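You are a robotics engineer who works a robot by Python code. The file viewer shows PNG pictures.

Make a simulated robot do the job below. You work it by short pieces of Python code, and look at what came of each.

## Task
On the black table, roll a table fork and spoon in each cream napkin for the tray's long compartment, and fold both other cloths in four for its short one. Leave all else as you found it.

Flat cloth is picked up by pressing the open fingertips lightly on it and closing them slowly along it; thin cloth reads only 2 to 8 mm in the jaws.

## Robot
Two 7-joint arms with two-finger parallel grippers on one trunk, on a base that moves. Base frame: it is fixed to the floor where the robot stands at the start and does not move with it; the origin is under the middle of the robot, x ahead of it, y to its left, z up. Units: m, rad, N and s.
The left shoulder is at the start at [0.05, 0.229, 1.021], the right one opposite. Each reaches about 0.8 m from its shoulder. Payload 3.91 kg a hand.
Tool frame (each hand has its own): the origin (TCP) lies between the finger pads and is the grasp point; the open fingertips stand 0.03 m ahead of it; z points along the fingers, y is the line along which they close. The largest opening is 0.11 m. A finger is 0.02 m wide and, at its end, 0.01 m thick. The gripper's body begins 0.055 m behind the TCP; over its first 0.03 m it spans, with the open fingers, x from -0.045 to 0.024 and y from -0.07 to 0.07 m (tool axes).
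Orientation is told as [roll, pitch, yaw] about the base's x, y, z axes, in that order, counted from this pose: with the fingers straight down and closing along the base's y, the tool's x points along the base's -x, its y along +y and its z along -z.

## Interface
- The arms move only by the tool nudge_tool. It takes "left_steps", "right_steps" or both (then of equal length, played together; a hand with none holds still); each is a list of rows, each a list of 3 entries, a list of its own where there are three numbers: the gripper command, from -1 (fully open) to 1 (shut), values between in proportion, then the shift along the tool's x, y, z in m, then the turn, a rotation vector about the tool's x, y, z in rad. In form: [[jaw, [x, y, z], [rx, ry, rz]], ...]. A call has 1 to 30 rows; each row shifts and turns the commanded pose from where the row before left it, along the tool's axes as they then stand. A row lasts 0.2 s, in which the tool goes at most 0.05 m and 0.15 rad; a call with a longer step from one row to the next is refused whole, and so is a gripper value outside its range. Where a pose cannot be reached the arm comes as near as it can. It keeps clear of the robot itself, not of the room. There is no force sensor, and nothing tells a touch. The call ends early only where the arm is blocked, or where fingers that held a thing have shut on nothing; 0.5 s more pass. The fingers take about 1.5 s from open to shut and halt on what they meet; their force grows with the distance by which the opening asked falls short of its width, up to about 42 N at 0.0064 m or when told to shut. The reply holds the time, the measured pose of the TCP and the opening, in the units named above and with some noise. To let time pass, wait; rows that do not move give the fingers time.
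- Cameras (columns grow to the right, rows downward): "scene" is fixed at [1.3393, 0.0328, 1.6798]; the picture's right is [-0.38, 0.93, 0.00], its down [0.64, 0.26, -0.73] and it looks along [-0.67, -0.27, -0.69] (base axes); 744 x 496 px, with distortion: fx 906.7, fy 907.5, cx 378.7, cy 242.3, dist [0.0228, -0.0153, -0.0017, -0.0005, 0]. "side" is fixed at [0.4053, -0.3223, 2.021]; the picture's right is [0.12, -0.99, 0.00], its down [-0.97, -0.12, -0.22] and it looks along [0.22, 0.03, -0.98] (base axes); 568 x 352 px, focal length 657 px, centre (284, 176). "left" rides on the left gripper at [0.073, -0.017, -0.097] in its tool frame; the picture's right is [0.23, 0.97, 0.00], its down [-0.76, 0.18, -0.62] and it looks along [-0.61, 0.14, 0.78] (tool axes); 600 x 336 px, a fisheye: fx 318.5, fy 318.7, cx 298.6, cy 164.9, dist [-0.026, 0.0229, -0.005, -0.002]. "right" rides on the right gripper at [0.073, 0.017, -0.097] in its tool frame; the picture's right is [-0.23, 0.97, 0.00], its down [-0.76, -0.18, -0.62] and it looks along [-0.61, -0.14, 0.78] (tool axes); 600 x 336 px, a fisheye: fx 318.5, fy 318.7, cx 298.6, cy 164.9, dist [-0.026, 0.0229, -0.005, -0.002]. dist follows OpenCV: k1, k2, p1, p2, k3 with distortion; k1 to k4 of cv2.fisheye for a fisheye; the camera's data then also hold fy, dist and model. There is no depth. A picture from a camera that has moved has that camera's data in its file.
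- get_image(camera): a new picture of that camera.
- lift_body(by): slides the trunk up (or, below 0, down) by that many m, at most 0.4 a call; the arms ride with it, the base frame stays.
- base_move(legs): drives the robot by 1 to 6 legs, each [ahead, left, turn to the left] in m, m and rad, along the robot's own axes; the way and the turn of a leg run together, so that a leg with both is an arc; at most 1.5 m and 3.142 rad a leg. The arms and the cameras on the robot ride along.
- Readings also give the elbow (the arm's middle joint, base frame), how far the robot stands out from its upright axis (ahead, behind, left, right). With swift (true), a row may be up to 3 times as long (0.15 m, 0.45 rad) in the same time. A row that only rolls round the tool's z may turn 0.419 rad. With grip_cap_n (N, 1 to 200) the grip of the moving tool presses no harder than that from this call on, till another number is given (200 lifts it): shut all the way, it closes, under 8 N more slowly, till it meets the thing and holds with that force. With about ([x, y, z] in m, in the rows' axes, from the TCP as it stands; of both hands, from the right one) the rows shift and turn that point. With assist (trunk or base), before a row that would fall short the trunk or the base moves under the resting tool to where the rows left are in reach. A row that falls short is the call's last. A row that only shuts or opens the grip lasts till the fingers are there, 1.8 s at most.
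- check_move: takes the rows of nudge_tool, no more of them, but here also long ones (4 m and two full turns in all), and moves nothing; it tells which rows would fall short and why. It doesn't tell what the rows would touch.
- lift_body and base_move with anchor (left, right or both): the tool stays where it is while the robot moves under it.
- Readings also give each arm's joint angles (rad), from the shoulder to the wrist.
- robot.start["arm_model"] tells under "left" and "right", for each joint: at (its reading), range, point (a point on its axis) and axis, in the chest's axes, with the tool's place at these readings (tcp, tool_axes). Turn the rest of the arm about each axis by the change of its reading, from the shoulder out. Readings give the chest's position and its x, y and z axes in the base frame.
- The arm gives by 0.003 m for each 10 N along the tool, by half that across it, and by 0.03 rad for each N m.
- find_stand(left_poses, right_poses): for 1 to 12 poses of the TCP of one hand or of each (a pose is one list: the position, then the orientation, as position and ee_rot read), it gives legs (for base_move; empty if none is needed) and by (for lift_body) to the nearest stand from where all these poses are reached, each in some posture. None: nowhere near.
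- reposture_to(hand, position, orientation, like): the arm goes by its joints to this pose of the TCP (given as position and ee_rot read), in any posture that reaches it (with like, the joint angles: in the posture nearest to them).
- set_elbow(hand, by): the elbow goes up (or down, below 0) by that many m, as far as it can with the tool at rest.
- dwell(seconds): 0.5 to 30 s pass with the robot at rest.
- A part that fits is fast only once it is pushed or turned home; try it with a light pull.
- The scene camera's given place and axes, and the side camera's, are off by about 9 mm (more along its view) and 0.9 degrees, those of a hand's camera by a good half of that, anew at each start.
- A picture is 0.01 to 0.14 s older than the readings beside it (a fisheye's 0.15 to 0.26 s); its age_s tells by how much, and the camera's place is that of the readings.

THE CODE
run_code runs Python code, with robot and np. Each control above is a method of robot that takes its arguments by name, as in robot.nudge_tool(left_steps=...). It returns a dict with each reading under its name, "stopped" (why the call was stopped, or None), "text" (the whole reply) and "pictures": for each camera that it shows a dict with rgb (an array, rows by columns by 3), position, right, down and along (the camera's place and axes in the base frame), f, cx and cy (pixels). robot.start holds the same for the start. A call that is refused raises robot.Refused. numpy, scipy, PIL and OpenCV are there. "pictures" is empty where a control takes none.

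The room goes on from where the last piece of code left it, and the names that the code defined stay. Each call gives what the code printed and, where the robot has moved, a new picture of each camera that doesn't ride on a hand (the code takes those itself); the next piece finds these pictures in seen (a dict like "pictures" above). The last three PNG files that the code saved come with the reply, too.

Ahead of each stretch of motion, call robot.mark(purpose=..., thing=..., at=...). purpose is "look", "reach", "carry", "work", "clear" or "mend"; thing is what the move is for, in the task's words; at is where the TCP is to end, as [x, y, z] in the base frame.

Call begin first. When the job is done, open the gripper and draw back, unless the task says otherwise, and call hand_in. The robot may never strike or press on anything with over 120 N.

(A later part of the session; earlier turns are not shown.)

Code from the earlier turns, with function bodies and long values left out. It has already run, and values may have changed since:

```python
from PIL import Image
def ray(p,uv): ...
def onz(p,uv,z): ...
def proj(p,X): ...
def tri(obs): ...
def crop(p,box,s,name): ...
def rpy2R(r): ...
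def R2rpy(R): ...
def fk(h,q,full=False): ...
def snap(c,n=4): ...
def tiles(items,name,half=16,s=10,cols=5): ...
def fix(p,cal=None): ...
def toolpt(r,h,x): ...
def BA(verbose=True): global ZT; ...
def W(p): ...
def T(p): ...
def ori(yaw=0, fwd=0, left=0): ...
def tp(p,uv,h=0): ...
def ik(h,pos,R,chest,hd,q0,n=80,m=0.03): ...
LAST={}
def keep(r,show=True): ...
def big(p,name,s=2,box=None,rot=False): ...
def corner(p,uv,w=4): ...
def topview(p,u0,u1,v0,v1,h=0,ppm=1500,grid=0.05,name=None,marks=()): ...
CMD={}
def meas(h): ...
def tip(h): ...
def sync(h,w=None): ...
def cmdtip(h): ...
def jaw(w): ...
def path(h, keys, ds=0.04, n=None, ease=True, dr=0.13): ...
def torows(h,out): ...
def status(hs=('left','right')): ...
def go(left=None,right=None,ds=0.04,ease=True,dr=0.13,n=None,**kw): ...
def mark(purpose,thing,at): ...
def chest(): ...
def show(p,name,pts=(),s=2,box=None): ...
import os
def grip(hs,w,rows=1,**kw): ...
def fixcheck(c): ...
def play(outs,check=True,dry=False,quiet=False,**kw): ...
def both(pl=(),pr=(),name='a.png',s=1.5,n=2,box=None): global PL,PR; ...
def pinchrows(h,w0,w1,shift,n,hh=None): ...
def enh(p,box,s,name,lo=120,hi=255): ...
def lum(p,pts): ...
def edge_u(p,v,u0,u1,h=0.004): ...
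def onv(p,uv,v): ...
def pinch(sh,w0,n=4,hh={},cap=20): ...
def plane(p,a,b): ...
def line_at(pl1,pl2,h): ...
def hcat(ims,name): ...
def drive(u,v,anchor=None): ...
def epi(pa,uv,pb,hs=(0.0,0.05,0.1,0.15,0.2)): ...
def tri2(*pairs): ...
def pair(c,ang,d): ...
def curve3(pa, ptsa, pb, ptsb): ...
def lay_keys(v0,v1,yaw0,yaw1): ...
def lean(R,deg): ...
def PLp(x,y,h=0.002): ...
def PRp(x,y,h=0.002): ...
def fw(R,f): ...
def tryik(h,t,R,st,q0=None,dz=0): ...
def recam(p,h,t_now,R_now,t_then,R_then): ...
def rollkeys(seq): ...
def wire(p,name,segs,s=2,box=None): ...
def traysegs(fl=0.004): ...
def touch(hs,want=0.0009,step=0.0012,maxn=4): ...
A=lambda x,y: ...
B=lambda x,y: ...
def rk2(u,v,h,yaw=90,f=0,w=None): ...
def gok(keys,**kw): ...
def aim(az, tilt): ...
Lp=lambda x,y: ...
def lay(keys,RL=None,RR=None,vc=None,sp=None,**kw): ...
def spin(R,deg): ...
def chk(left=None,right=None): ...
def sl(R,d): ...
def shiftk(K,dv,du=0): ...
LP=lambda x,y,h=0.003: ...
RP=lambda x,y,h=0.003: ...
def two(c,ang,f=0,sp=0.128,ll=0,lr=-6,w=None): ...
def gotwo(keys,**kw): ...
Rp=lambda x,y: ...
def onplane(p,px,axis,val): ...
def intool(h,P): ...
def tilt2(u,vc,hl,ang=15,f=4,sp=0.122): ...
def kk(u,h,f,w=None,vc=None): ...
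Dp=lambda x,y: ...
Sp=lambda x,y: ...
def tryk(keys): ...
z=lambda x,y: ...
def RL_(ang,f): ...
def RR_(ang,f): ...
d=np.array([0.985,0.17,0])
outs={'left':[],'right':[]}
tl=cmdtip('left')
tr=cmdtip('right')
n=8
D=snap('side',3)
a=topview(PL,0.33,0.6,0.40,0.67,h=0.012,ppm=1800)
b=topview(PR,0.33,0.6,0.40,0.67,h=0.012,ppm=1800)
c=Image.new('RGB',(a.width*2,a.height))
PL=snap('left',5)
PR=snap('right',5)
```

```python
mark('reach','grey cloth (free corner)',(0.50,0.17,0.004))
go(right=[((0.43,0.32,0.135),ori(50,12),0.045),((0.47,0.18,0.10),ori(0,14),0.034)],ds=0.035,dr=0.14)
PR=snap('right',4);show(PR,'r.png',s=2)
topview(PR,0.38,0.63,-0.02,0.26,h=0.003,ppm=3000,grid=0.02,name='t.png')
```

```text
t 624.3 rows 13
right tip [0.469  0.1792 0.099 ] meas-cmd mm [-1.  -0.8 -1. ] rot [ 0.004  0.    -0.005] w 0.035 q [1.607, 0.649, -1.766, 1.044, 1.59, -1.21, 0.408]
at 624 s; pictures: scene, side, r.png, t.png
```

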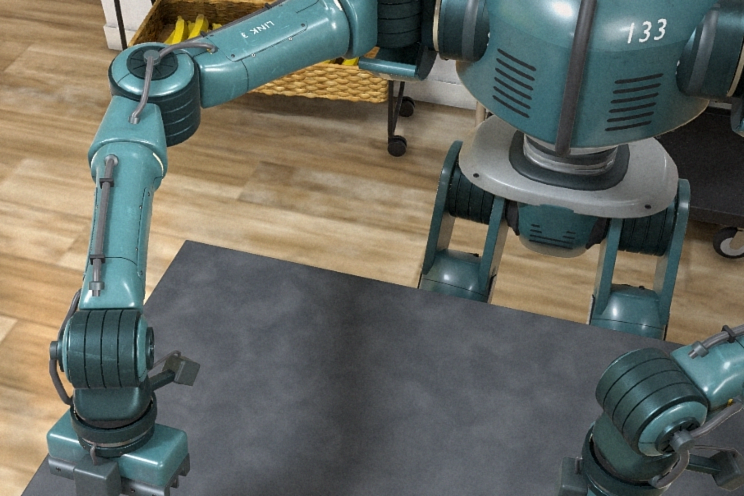

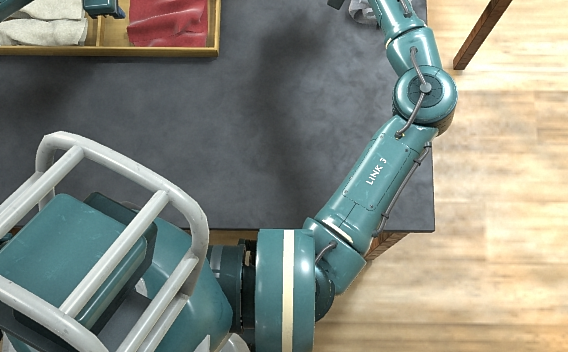

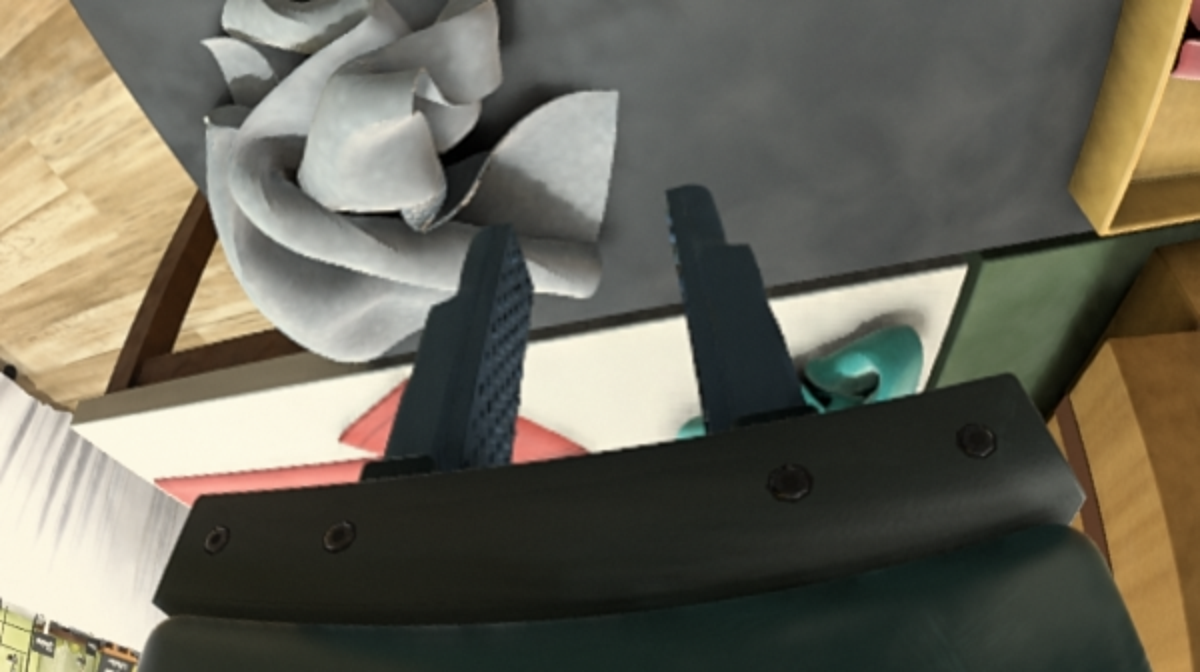

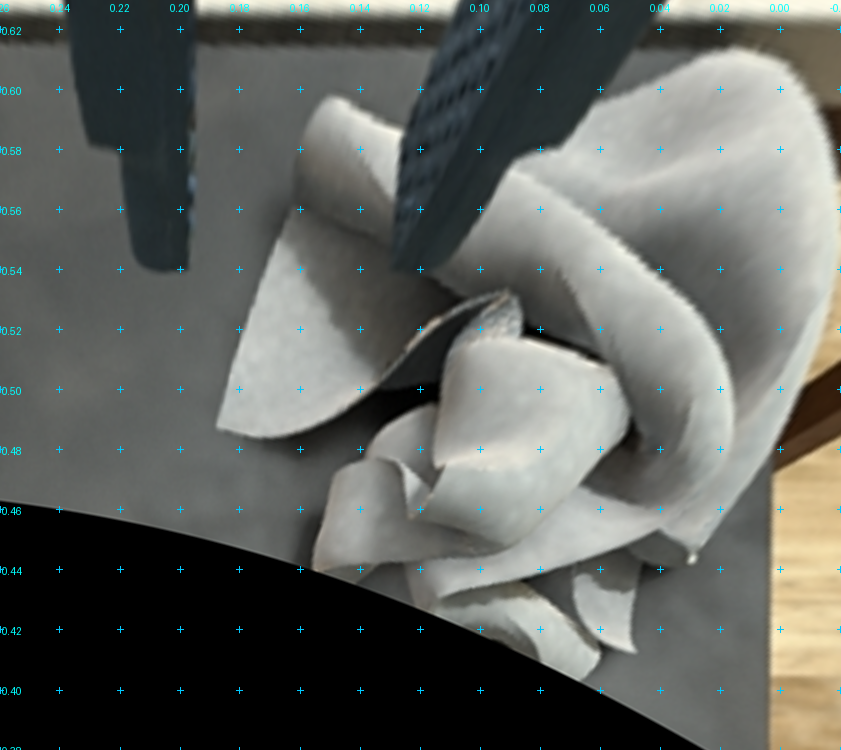

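```python
for f in (3,6,9,12):
    print(f,end=' ');c=chk(right=[((0.498,0.160,0.004),ori(-5,f),0.03)])
```

```text
3 right hand would fall short: row 1 (row 1: the arm is stretched; short by 0.023 m and 0.052 rad; no clear posture reaches the last pose from here; it does with the base 0.1 m ahead and 0.0 to the left; it does with the tool turned by [0.017, -0.524, 0.0] rad about the base axes; with assist the robot looks for a place from which the rows are in reach)
6 right hand would fall short: row 1 (row 1: the arm is stretched; short by 0.012 m and 0.017 rad; the last pose is in reach with the trunk moved by -0.05 m; with assist the robot looks for a place from which the rows are in reach)
9 every row is in reach
12 every row is in reach
at 624 s; pictures: scene, side
```

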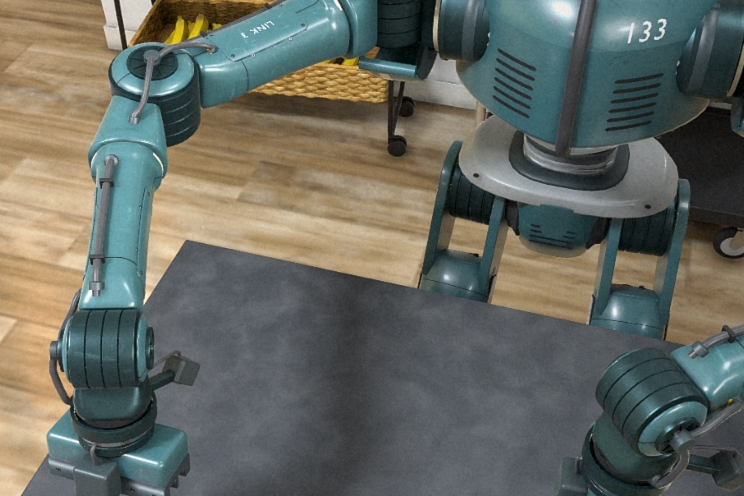

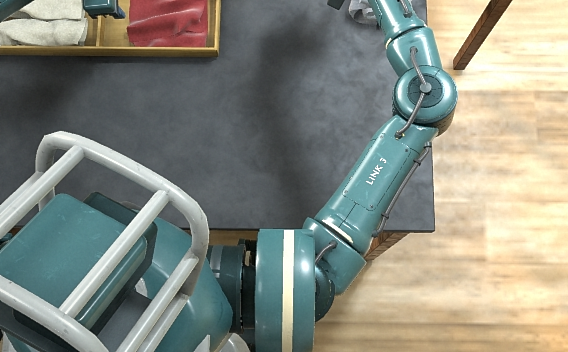

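```python
PR0=PR
go(right=[((0.492,0.166,0.05),aim(-7,12),0.03),((0.497,0.162,0.022),aim(-10,11),0.03)],ds=0.025)
PR=snap('right',4)
show(PR,'r.png',[(0.487,0.187,0.002),(0.49,0.176,0.002),(0.485,0.147,0.002)],s=4,box=(160,40,420,240))
topview(PR,0.44,0.56,0.09,0.23,h=0.003,ppm=5000,grid=0.01,name='t.png')
```

```text
t 625.9 rows 5
right tip [0.496  0.1615 0.0212] meas-cmd mm [-1.  -0.5 -0.8] rot [-0.    -0.002  0.   ] w 0.032 q [1.442, 0.417, -1.77, 0.555, 1.662, -1.154, 0.325]
at 626 s; pictures: scene, side, r.png, t.png
```

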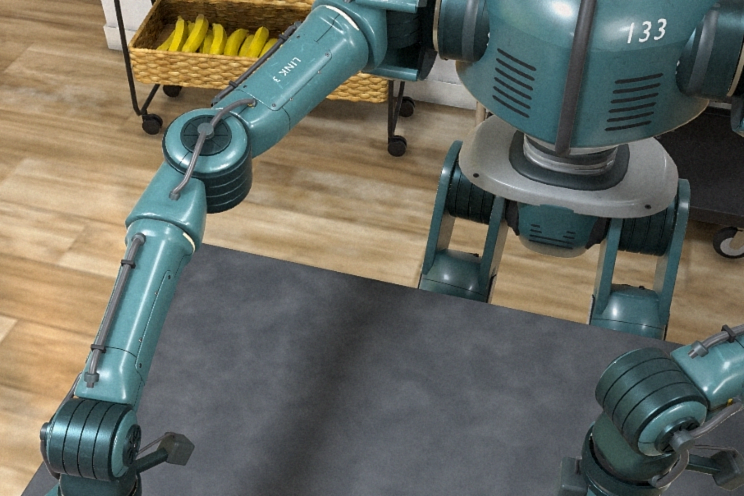

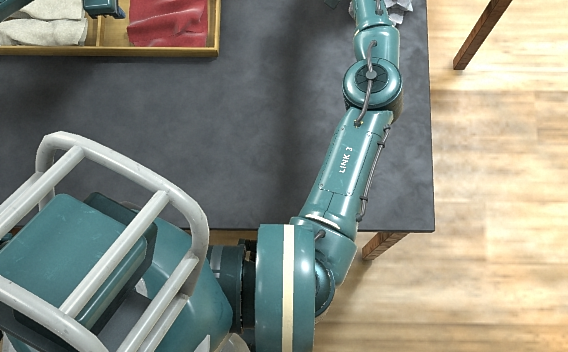

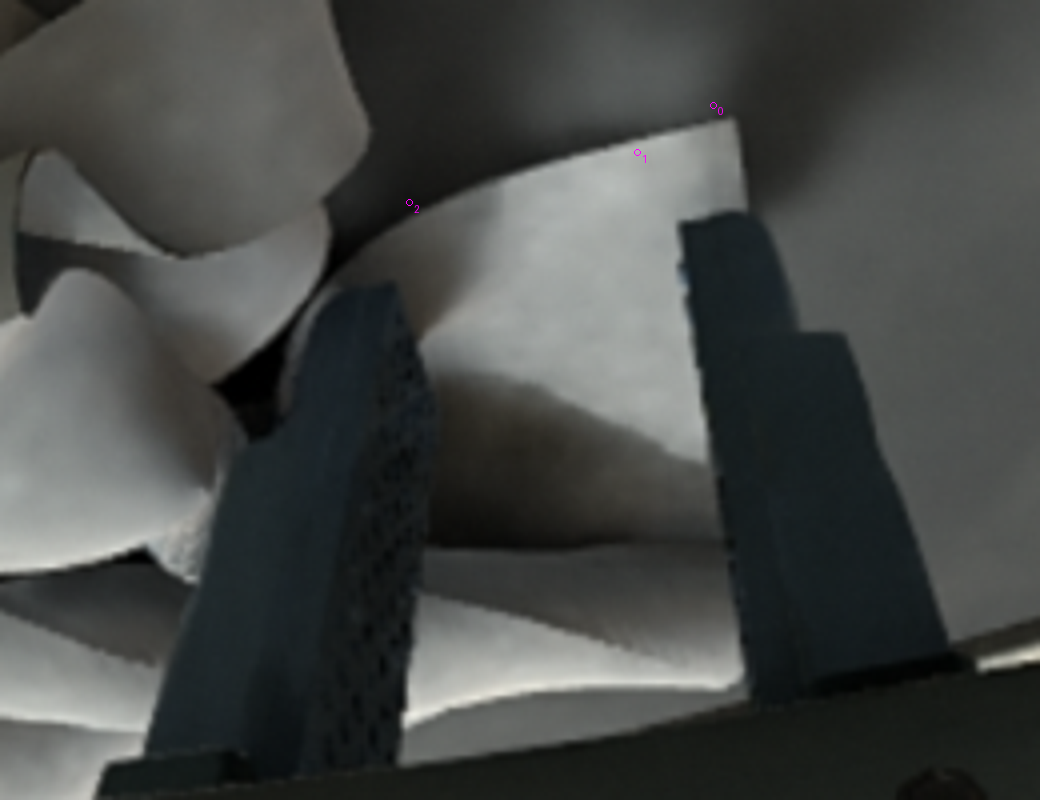

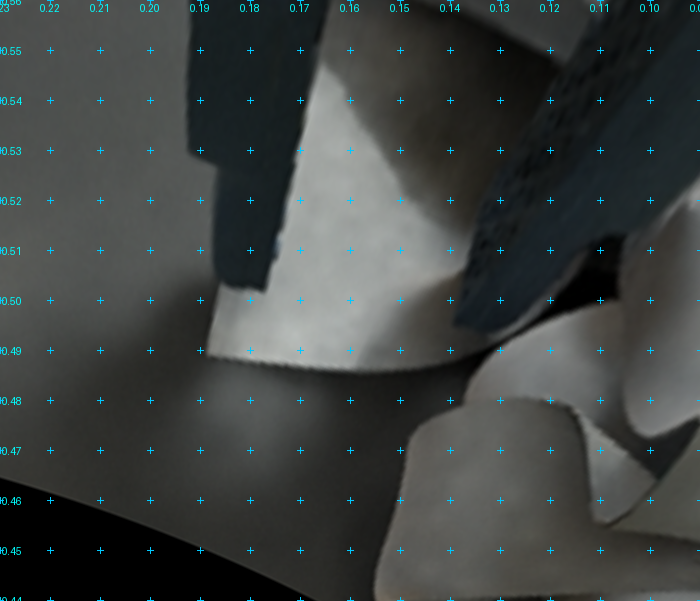

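```python
go(right=[((0.499,0.160,0.0045),None,None)],n=3)
pinch({'right':(-0.001,-0.004,0.0)},0.03,n=3,cap=20)
for i in range(3):
    if LAST['right']['opening']<0.005 if isinstance(LAST.get('right'),dict) and 'opening' in LAST['right'] else False: break
    break
print(list(LAST.keys()))
PR=snap('right',2);show(PR,'r.png',s=4,box=(160,40,420,240))
```

```text
t 627.1 rows 3
right tip [0.498  0.1599 0.0076] meas-cmd mm [-1.  -0.1  3.1] rot [-0.002 -0.003 -0.002] w 0.029 q [1.407, 0.379, -1.754, 0.471, 1.662, -1.136, 0.281]
t 628.7 rows 4
right tip [0.4975 0.1553 0.0076] meas-cmd mm [-0.5 -0.7  3.1] rot [-0.001 -0.005 -0.002] w 0.0017 q [1.405, 0.387, -1.747, 0.473, 1.66, -1.136, 0.274]
['stopped', 't', 'left_position', 'left_ee_rot', 'left_grip_width', 'left_joint angles', 'left_elbow', 'right_position', 'right_ee_rot', 'right_grip_width', 'right_joint angles', 'right_elbow', 'trunk travel left (down, up)', 'robot x, y, heading', 'stands out', 'chest position', 'chest axes', 'arm_model', "right joints allow a turn about the tool's z of", "left joints allow a turn about the tool's z of", 'stopped in row 4 (right hand)']
at 629 s; pictures: scene, side, r.png
```

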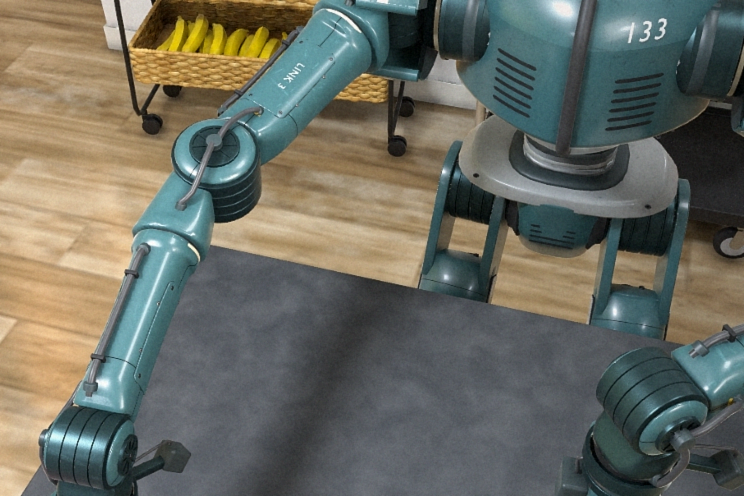

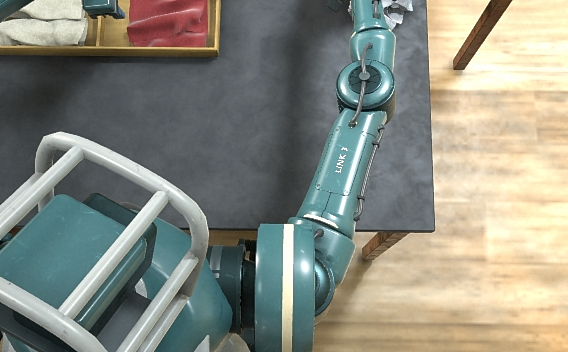

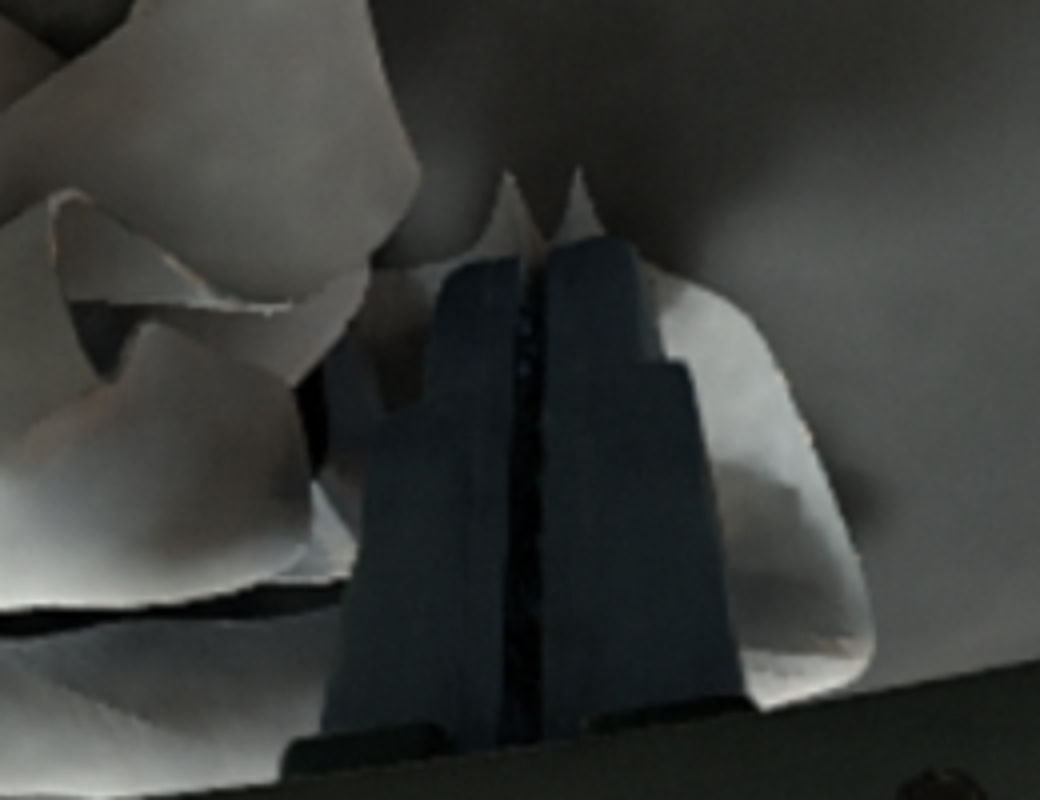

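```python
Rk=[((0.485,0.175,0.06),aim(-2,13),None),((0.44,0.22,0.22),fw(ori(35),22),None),((0.37,0.26,0.44),fw(ori(80),35),None)]
Lk=[((0.385,0.60,0.15),fw(aim(-87,15),4),0.04),((0.37,0.58,0.18),aim(-88,42),0.05),((0.36,0.53,0.19),aim(-88,64),0.06)]
go(left=Lk,right=Rk,ds=0.03,dry=True)
```

```text
17 every row is in reach
at 629 s; pictures: scene, side
```

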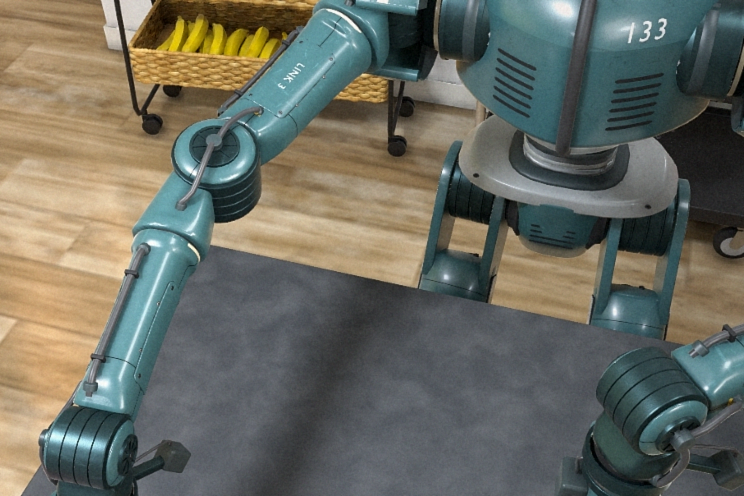

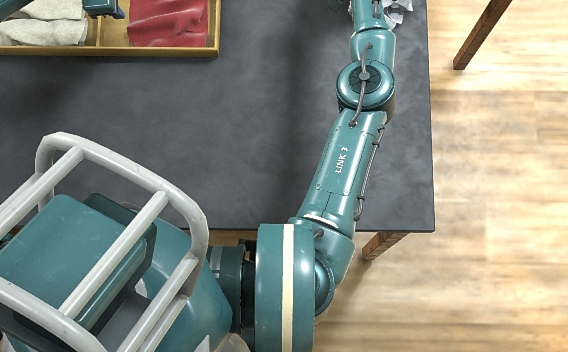

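```python
mark('carry','grey cloth (lift by its corner to open it)',(0.37,0.26,0.44))
go(left=Lk,right=Rk,ds=0.03,grip_cap_n=200)
keep(robot.dwell(seconds=0.6),False)
both(name='b.png',n=2)
```

```text
STOPPED t: 630.0
left_position: [0.9186, 0.0691, 0.965]
left_ee_rot: [0.089, -0.185, -1.41]
left_grip_width: 0.0386
left_joint angles: [1.573, 0.506, -1.539, 1.36, 1.609, -1.401, -0.658]
left_elbow: [0.663, 0.29, 1.141]
right_position: [1.0559, -0.3463, 0.8813]
right_ee_rot: [-0.012, -0.225, 0.078]
right_grip_width: 0.0
right_joint angles: [1.538, 0.546, -1.812, 0.845, 1.635, -1.152, 0.342]
right_elbow: [0.7351, -0.4419, 1.1258]
left joints allow a turn about the tool's z of: [2.269, -3.665]
right joints allow a turn about the tool's z of: [2.618, -3.316]
trunk travel left (down, up): [-0.36, 0.143]
robot x, y, heading: [0.3731, -0.1069, 0.105]
stands out: [0.69, 0.3, 0.43, 0.44]
chest position: [0.372, -0.1053, 1.1397]
chest axes: [[0.9944, 0.1059, 0.0001], [-0.1059, 0.9944, -0.0001], [-0.0001, 0.0001, 1.0]]
stopped in row 3 (right hand): the held thing left the tool; the commanded pose is now the measured one
left tip [0.3896 0.597  0.1409] meas-cmd mm [0. 0. 0.] rot [0. 0. 0.] w 0.0386 q [1.573, 0.506, -1.539, 1.36, 1.609, -1.401, -0.658]
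right tip [0.4848 0.174  0.0574] meas-cmd mm [0. 0. 0.] rot [0. 0. 0.] w 0.0 q [1.538, 0.546, -1.812, 0.845, 1.635, -1.152, 0.342]
Traceback (most recent call last):
  File "code293", line 2, in <module>
    go(left=Lk,right=Rk,ds=0.03,grip_cap_n=200)
    ~~^^^^^^^^^^^^^^^^^^^^^^^^^^^^^^^^^^^^^^^^^
  File "code13", line 60, in go
    return play({h:path(h,k,ds,N,ease,dr) for h,k in ks.items()},**kw)
  File "code22", line 16, in play
    status(outs);raise RuntimeError('stopped')
                 ^^^^^^^^^^^^^^^^^^^^^^^^^^^^^
RuntimeError: stopped
at 630 s; pictures: scene, side
```

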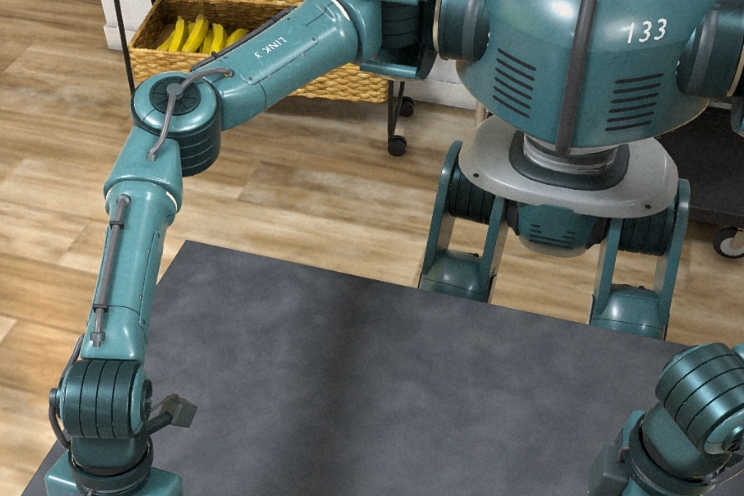

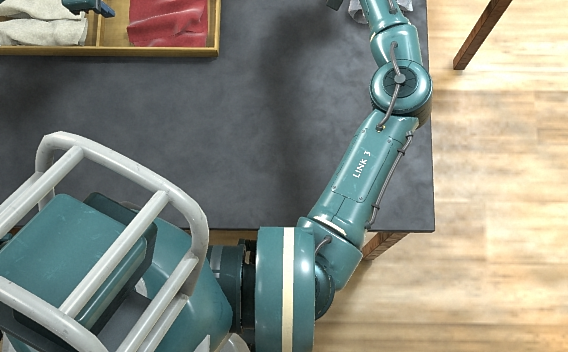

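```python
PR=snap('right',4);show(PR,'r.png',s=2)
topview(PR,0.42,0.60,0.05,0.25,h=0.003,ppm=4000,grid=0.01,name='t.png')
```

```text
at 630 s; pictures: r.png, t.png
```

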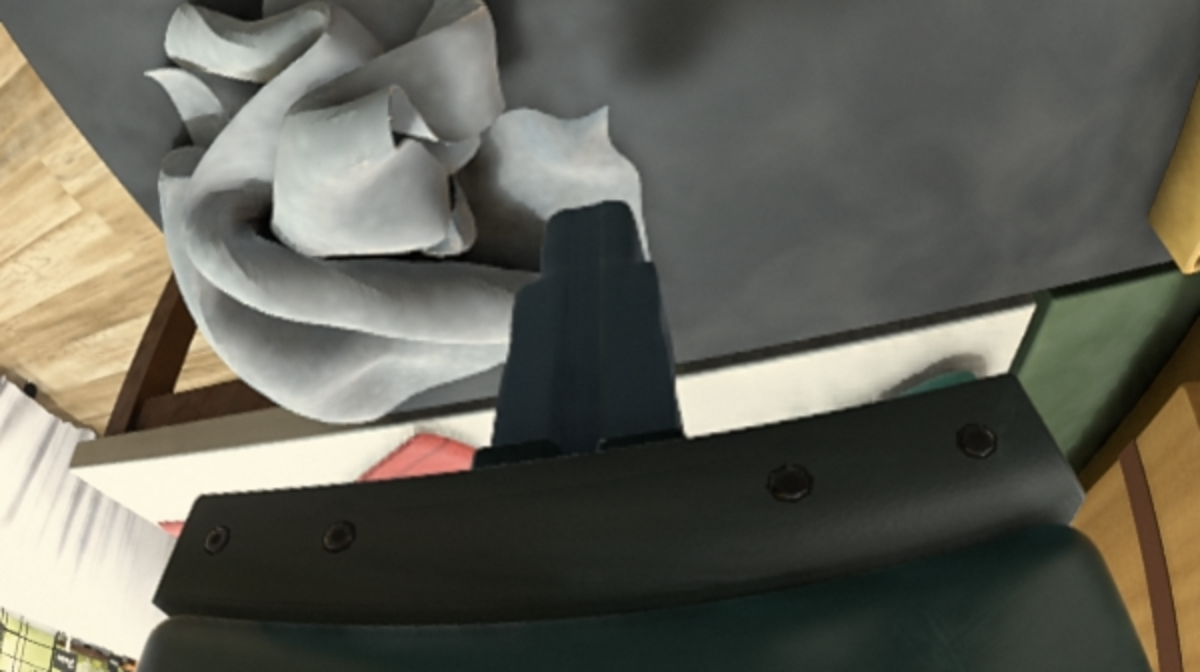

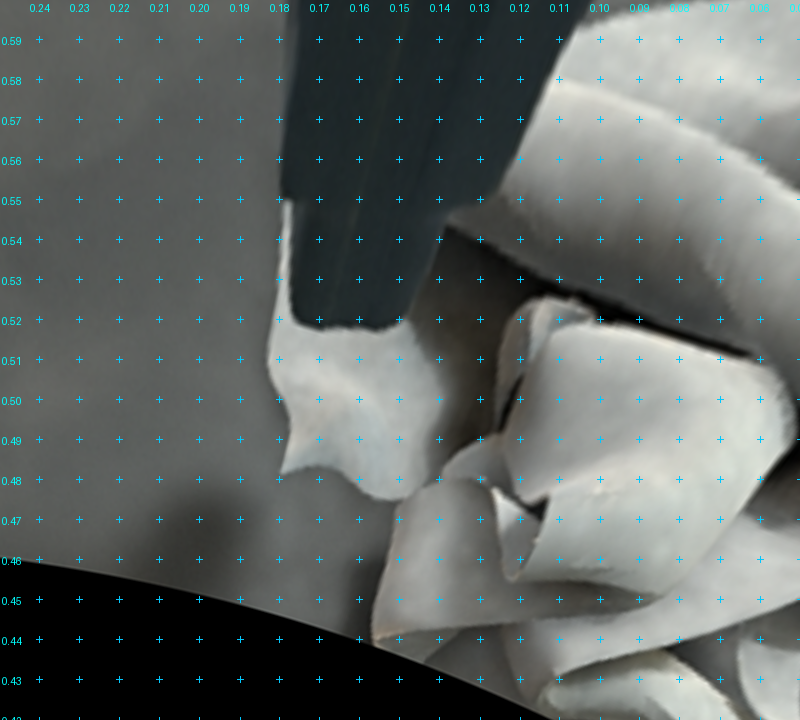

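```python
mark('mend','grey cloth (slide its corner nearer for a better pinch)',(0.44,0.20,0.005))
CMD['right'][2]=0.0
go(right=[((0.495,0.165,0.025),aim(-8,11),0.0),((0.498,0.162,0.0055),aim(-8,11),0.0)],ds=0.018)
go(right=[((0.47,0.182,0.005),aim(-6,6),0.0),((0.44,0.205,0.004),aim(-4,0),0.0)],ds=0.016)
go(right=[((0.44,0.204,0.012),None,0.0),((0.44,0.196,0.03),aim(-4,0),0.036)],n=4)
PR=snap('right',4);show(PR,'r.png',s=2)
topview(PR,0.38,0.56,0.08,0.28,h=0.003,ppm=4000,grid=0.01,name='t.png')
```

```text
t 631.3 rows 5
right tip [0.4977 0.1619 0.0077] meas-cmd mm [-0.3 -0.1  2.2] rot [-0.002  0.002  0.003] w 0.0 q [1.407, 0.375, -1.756, 0.466, 1.676, -1.14, 0.236]
t 633.0 rows 6
right tip [0.4402 0.2048 0.0055] meas-cmd mm [ 0.2 -0.2  1.5] rot [ 0.002 -0.     0.001] w 0.0 q [1.447, 0.457, -1.803, 0.759, 1.705, -1.292, 0.363]
t 634.1 rows 4
right tip [0.4395 0.195  0.0296] meas-cmd mm [-0.5 -1.  -0.4] rot [ 0.002 -0.     0.001] w 0.036 q [1.487, 0.496, -1.789, 0.801, 1.7, -1.333, 0.365]
at 634 s; pictures: scene, side, r.png, t.png
```

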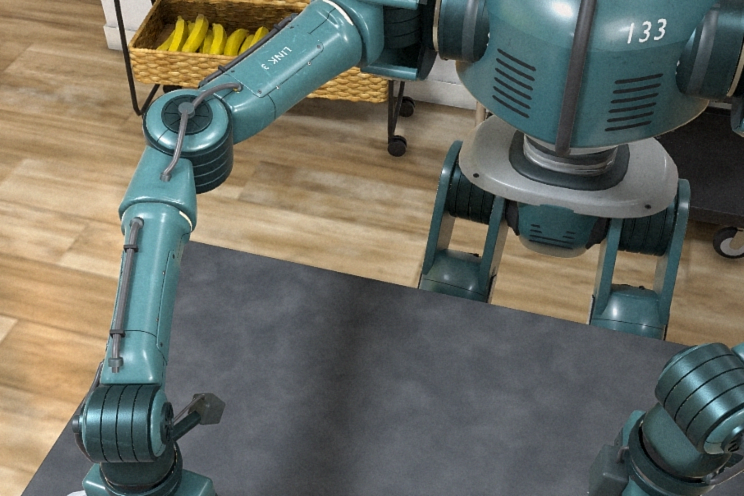

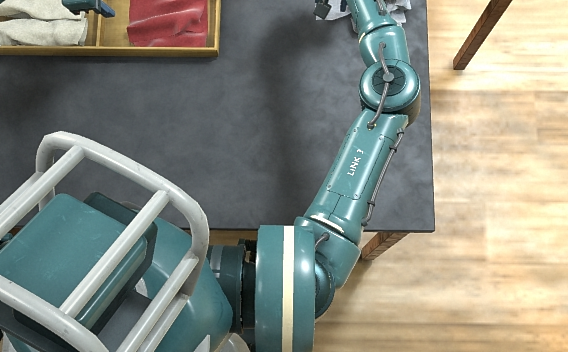

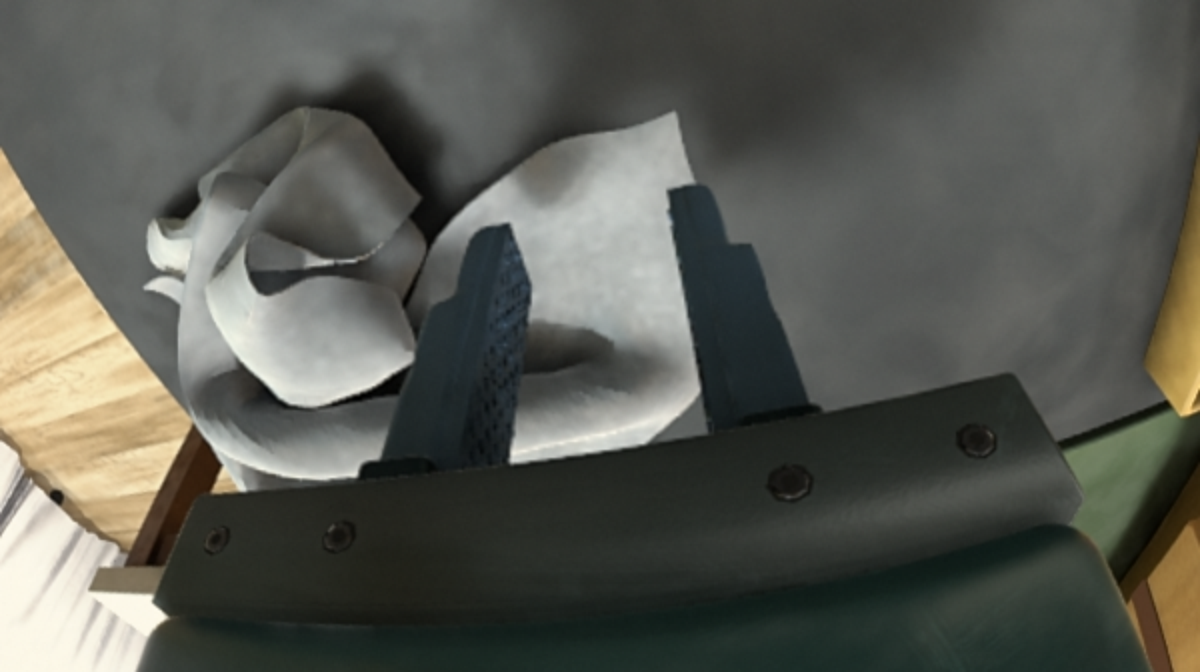

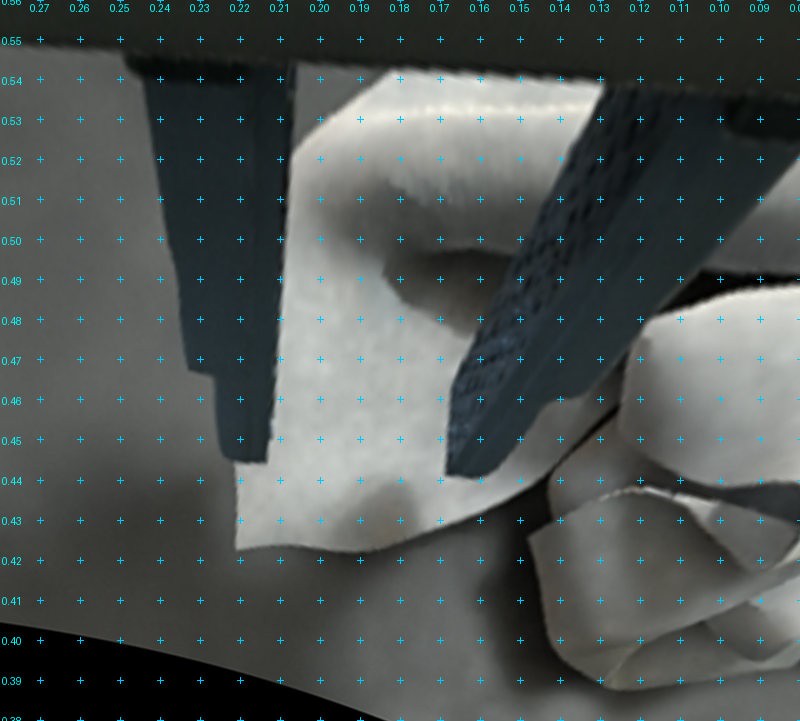

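```python
mark('reach','grey cloth (free corner)',(0.436,0.188,0.004))
go(right=[((0.436,0.1925,0.004),aim(-2,0),0.036)],n=3)
pinch({'right':(0.0,-0.005,0.0)},0.036,n=3,cap=20)
PR=snap('right',2);show(PR,'r.png',s=4,box=(160,40,420,240))
```

```text
t 635.0 rows 3
right tip [0.4361 0.1927 0.0053] meas-cmd mm [0.1 0.2 1.3] rot [ 0.002 -0.    -0.002] w 0.0356 q [1.44, 0.49, -1.782, 0.782, 1.686, -1.297, 0.321]
t 636.3 rows 4
right tip [0.436  0.1872 0.0054] meas-cmd mm [-0.  -0.3  1.4] rot [ 0.002 -0.002 -0.002] w 0.0122 q [1.438, 0.501, -1.778, 0.782, 1.684, -1.297, 0.312]
at 636 s; pictures: scene, side, r.png
```

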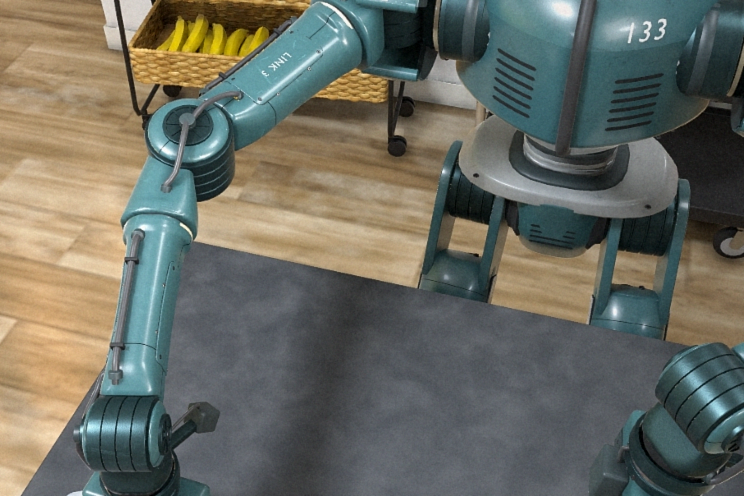

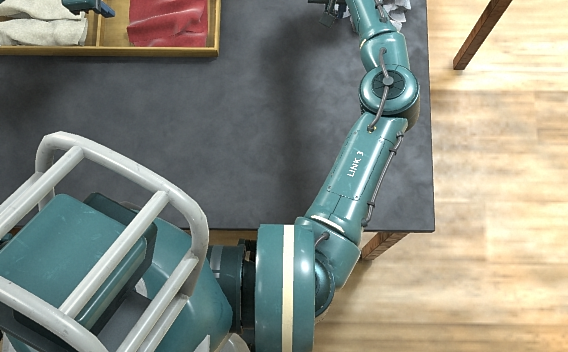

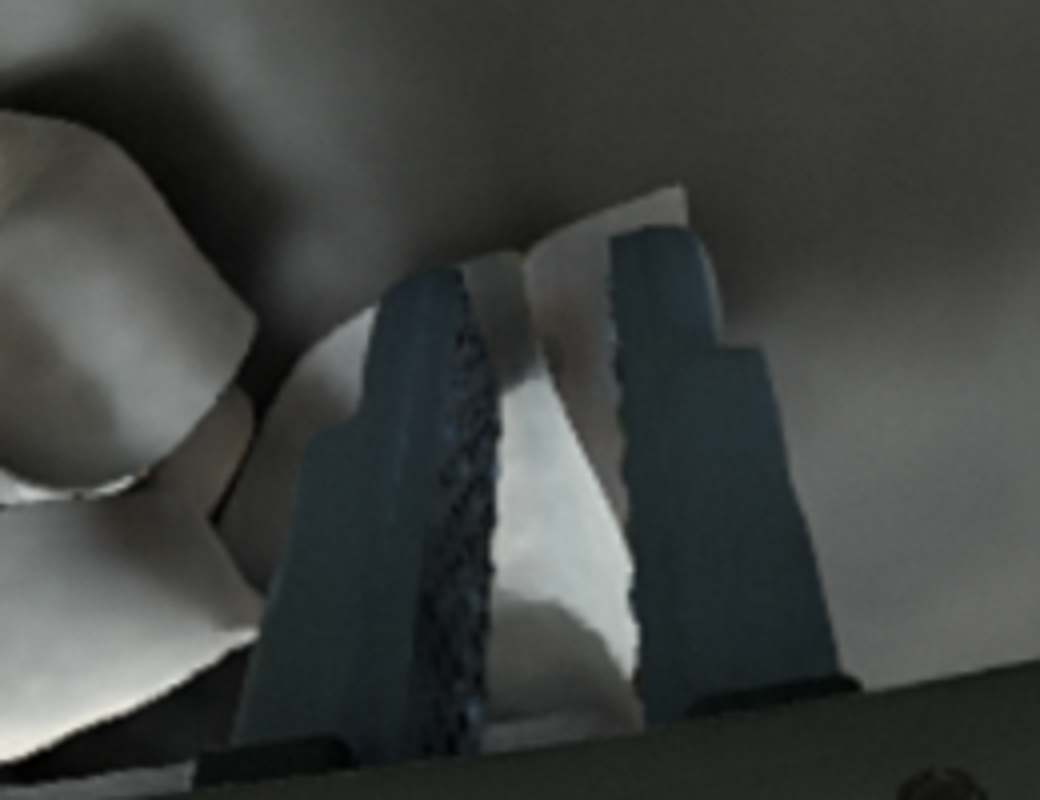

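```python
keep(robot.dwell(seconds=0.7),False);status(['right'])
w=LAST['right_grip_width']
PR=snap('right',2);show(PR,'r.png',s=4,box=(160,40,420,240))
if 0.001<w<0.006:
    mark('carry','grey cloth (lift by its corner to open it)',(0.37,0.26,0.44))
    Rk=[((0.436,0.187,0.04),aim(0,3),None),((0.425,0.20,0.13),fw(ori(15),12),None),((0.40,0.225,0.27),fw(ori(45),24),None),((0.37,0.26,0.44),fw(ori(80),35),None)]
    Lk=[((0.37,0.585,0.175),aim(-88,38),0.05),((0.36,0.53,0.19),aim(-88,64),0.06)]
    go(left=Lk,right=Rk,ds=0.026,grip_cap_n=200)
    keep(robot.dwell(seconds=0.6),False)
    both(name='b.png',n=2)
```

```text
right tip [0.4359 0.1871 0.0054] meas-cmd mm [-0.1 -0.4  1.4] rot [-0.    -0.002 -0.002] w 0.002 q [1.438, 0.501, -1.778, 0.784, 1.682, -1.295, 0.314]
t 641.5 rows 19
left tip [0.3602 0.5305 0.1893] meas-cmd mm [ 0.2  0.5 -0.7] rot [0.003 0.002 0.004] w 0.0611 q [1.168, 0.691, -1.133, 1.457, 2.166, -1.016, -1.075]
right tip [0.3706 0.2599 0.4405] meas-cmd mm [ 0.6 -0.1  0.5] rot [ 0.003  0.001 -0.002] w 0.002 q [2.225, 0.761, -1.59, 1.559, 1.604, -1.581, -0.599]
at 646 s; pictures: scene, side, r.png, b.png
```

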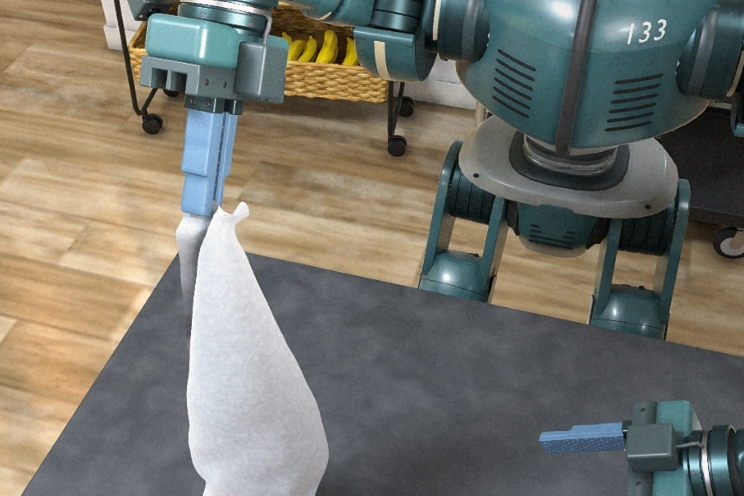

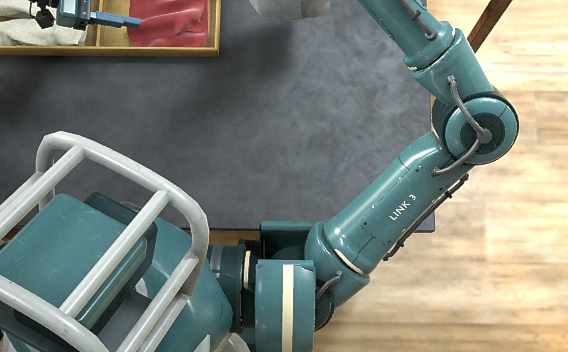

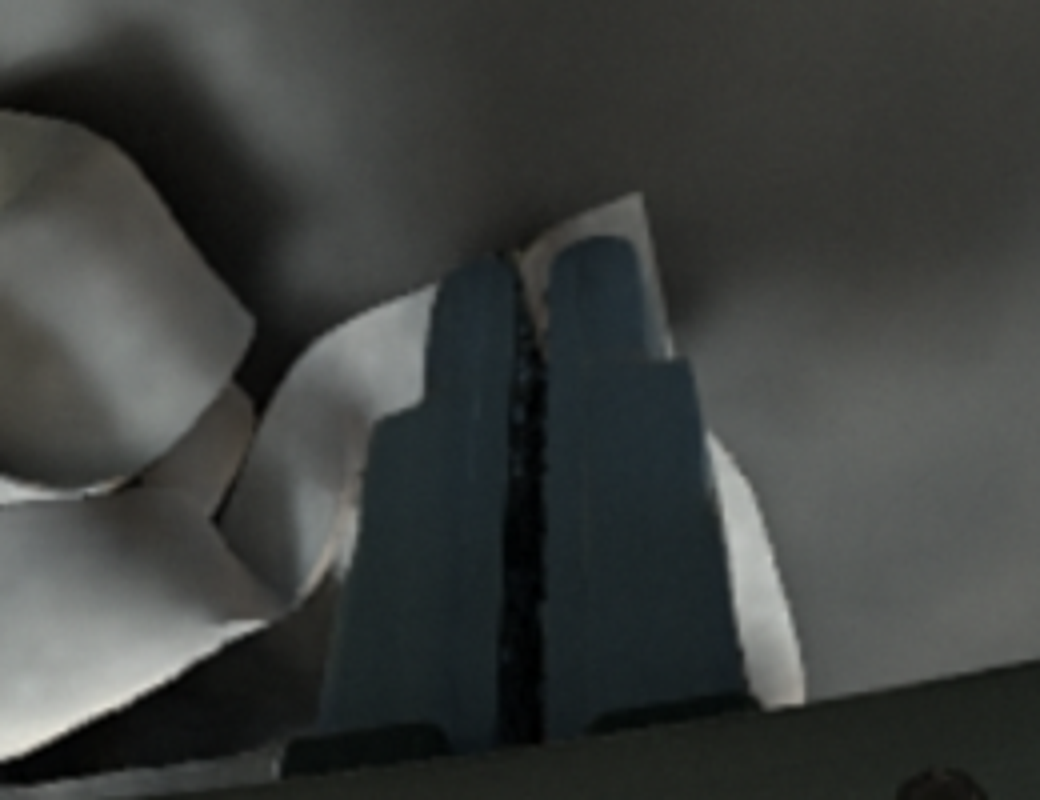

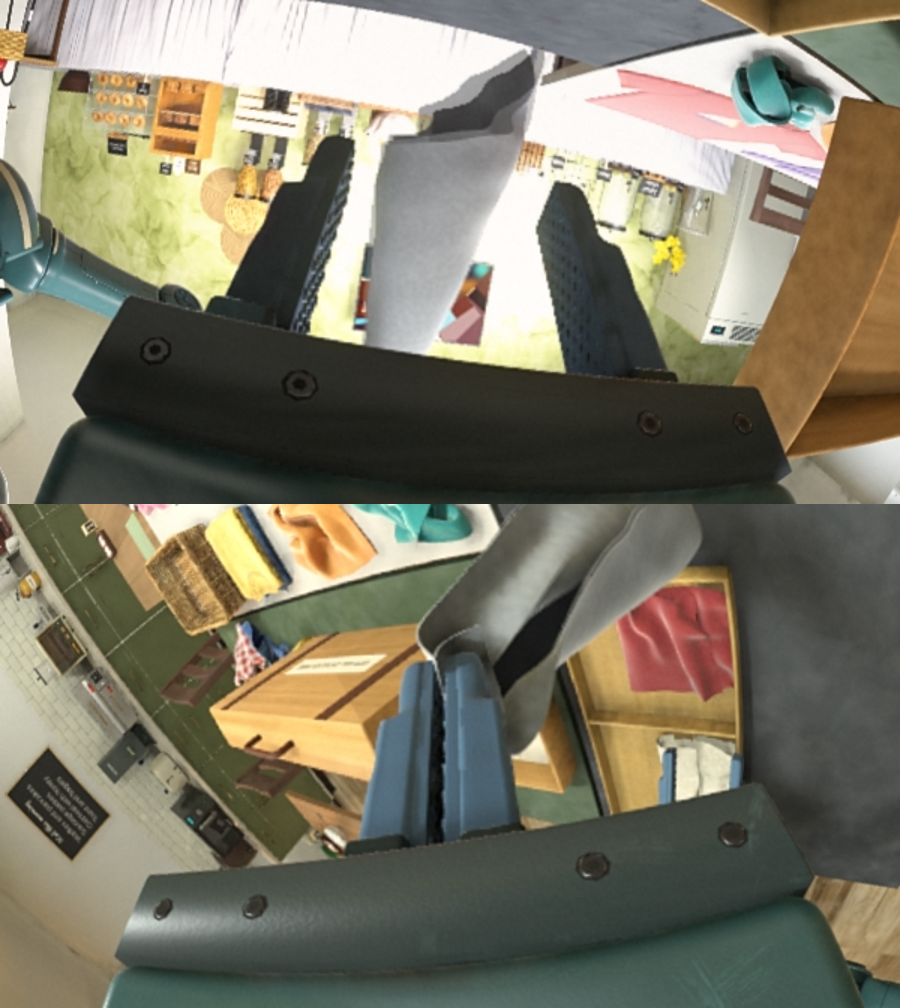

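```python
keep(robot.dwell(seconds=1.0),False)
PL=snap('left',1);PR=snap('right',1);S=snap('scene',1);D=snap('side',1)
show(PL,'l.png',s=4,box=(190,0,420,250));show(PR,'r.png',s=4,box=(250,0,500,200))
show(S,'_s.png',s=3,box=(140,170,380,496));show(D,'_d.png',s=6,box=(230,0,350,40))
a=Image.open('_s.png');b=Image.open('_d.png');c=Image.new('RGB',(720,a.height+b.height));c.paste(a,(0,0));c.paste(b,(0,a.height));os.remove('_s.png');os.remove('_d.png');c.save('s.png')
```

```text
at 647 s; pictures: scene, side, l.png, r.png, s.png
```

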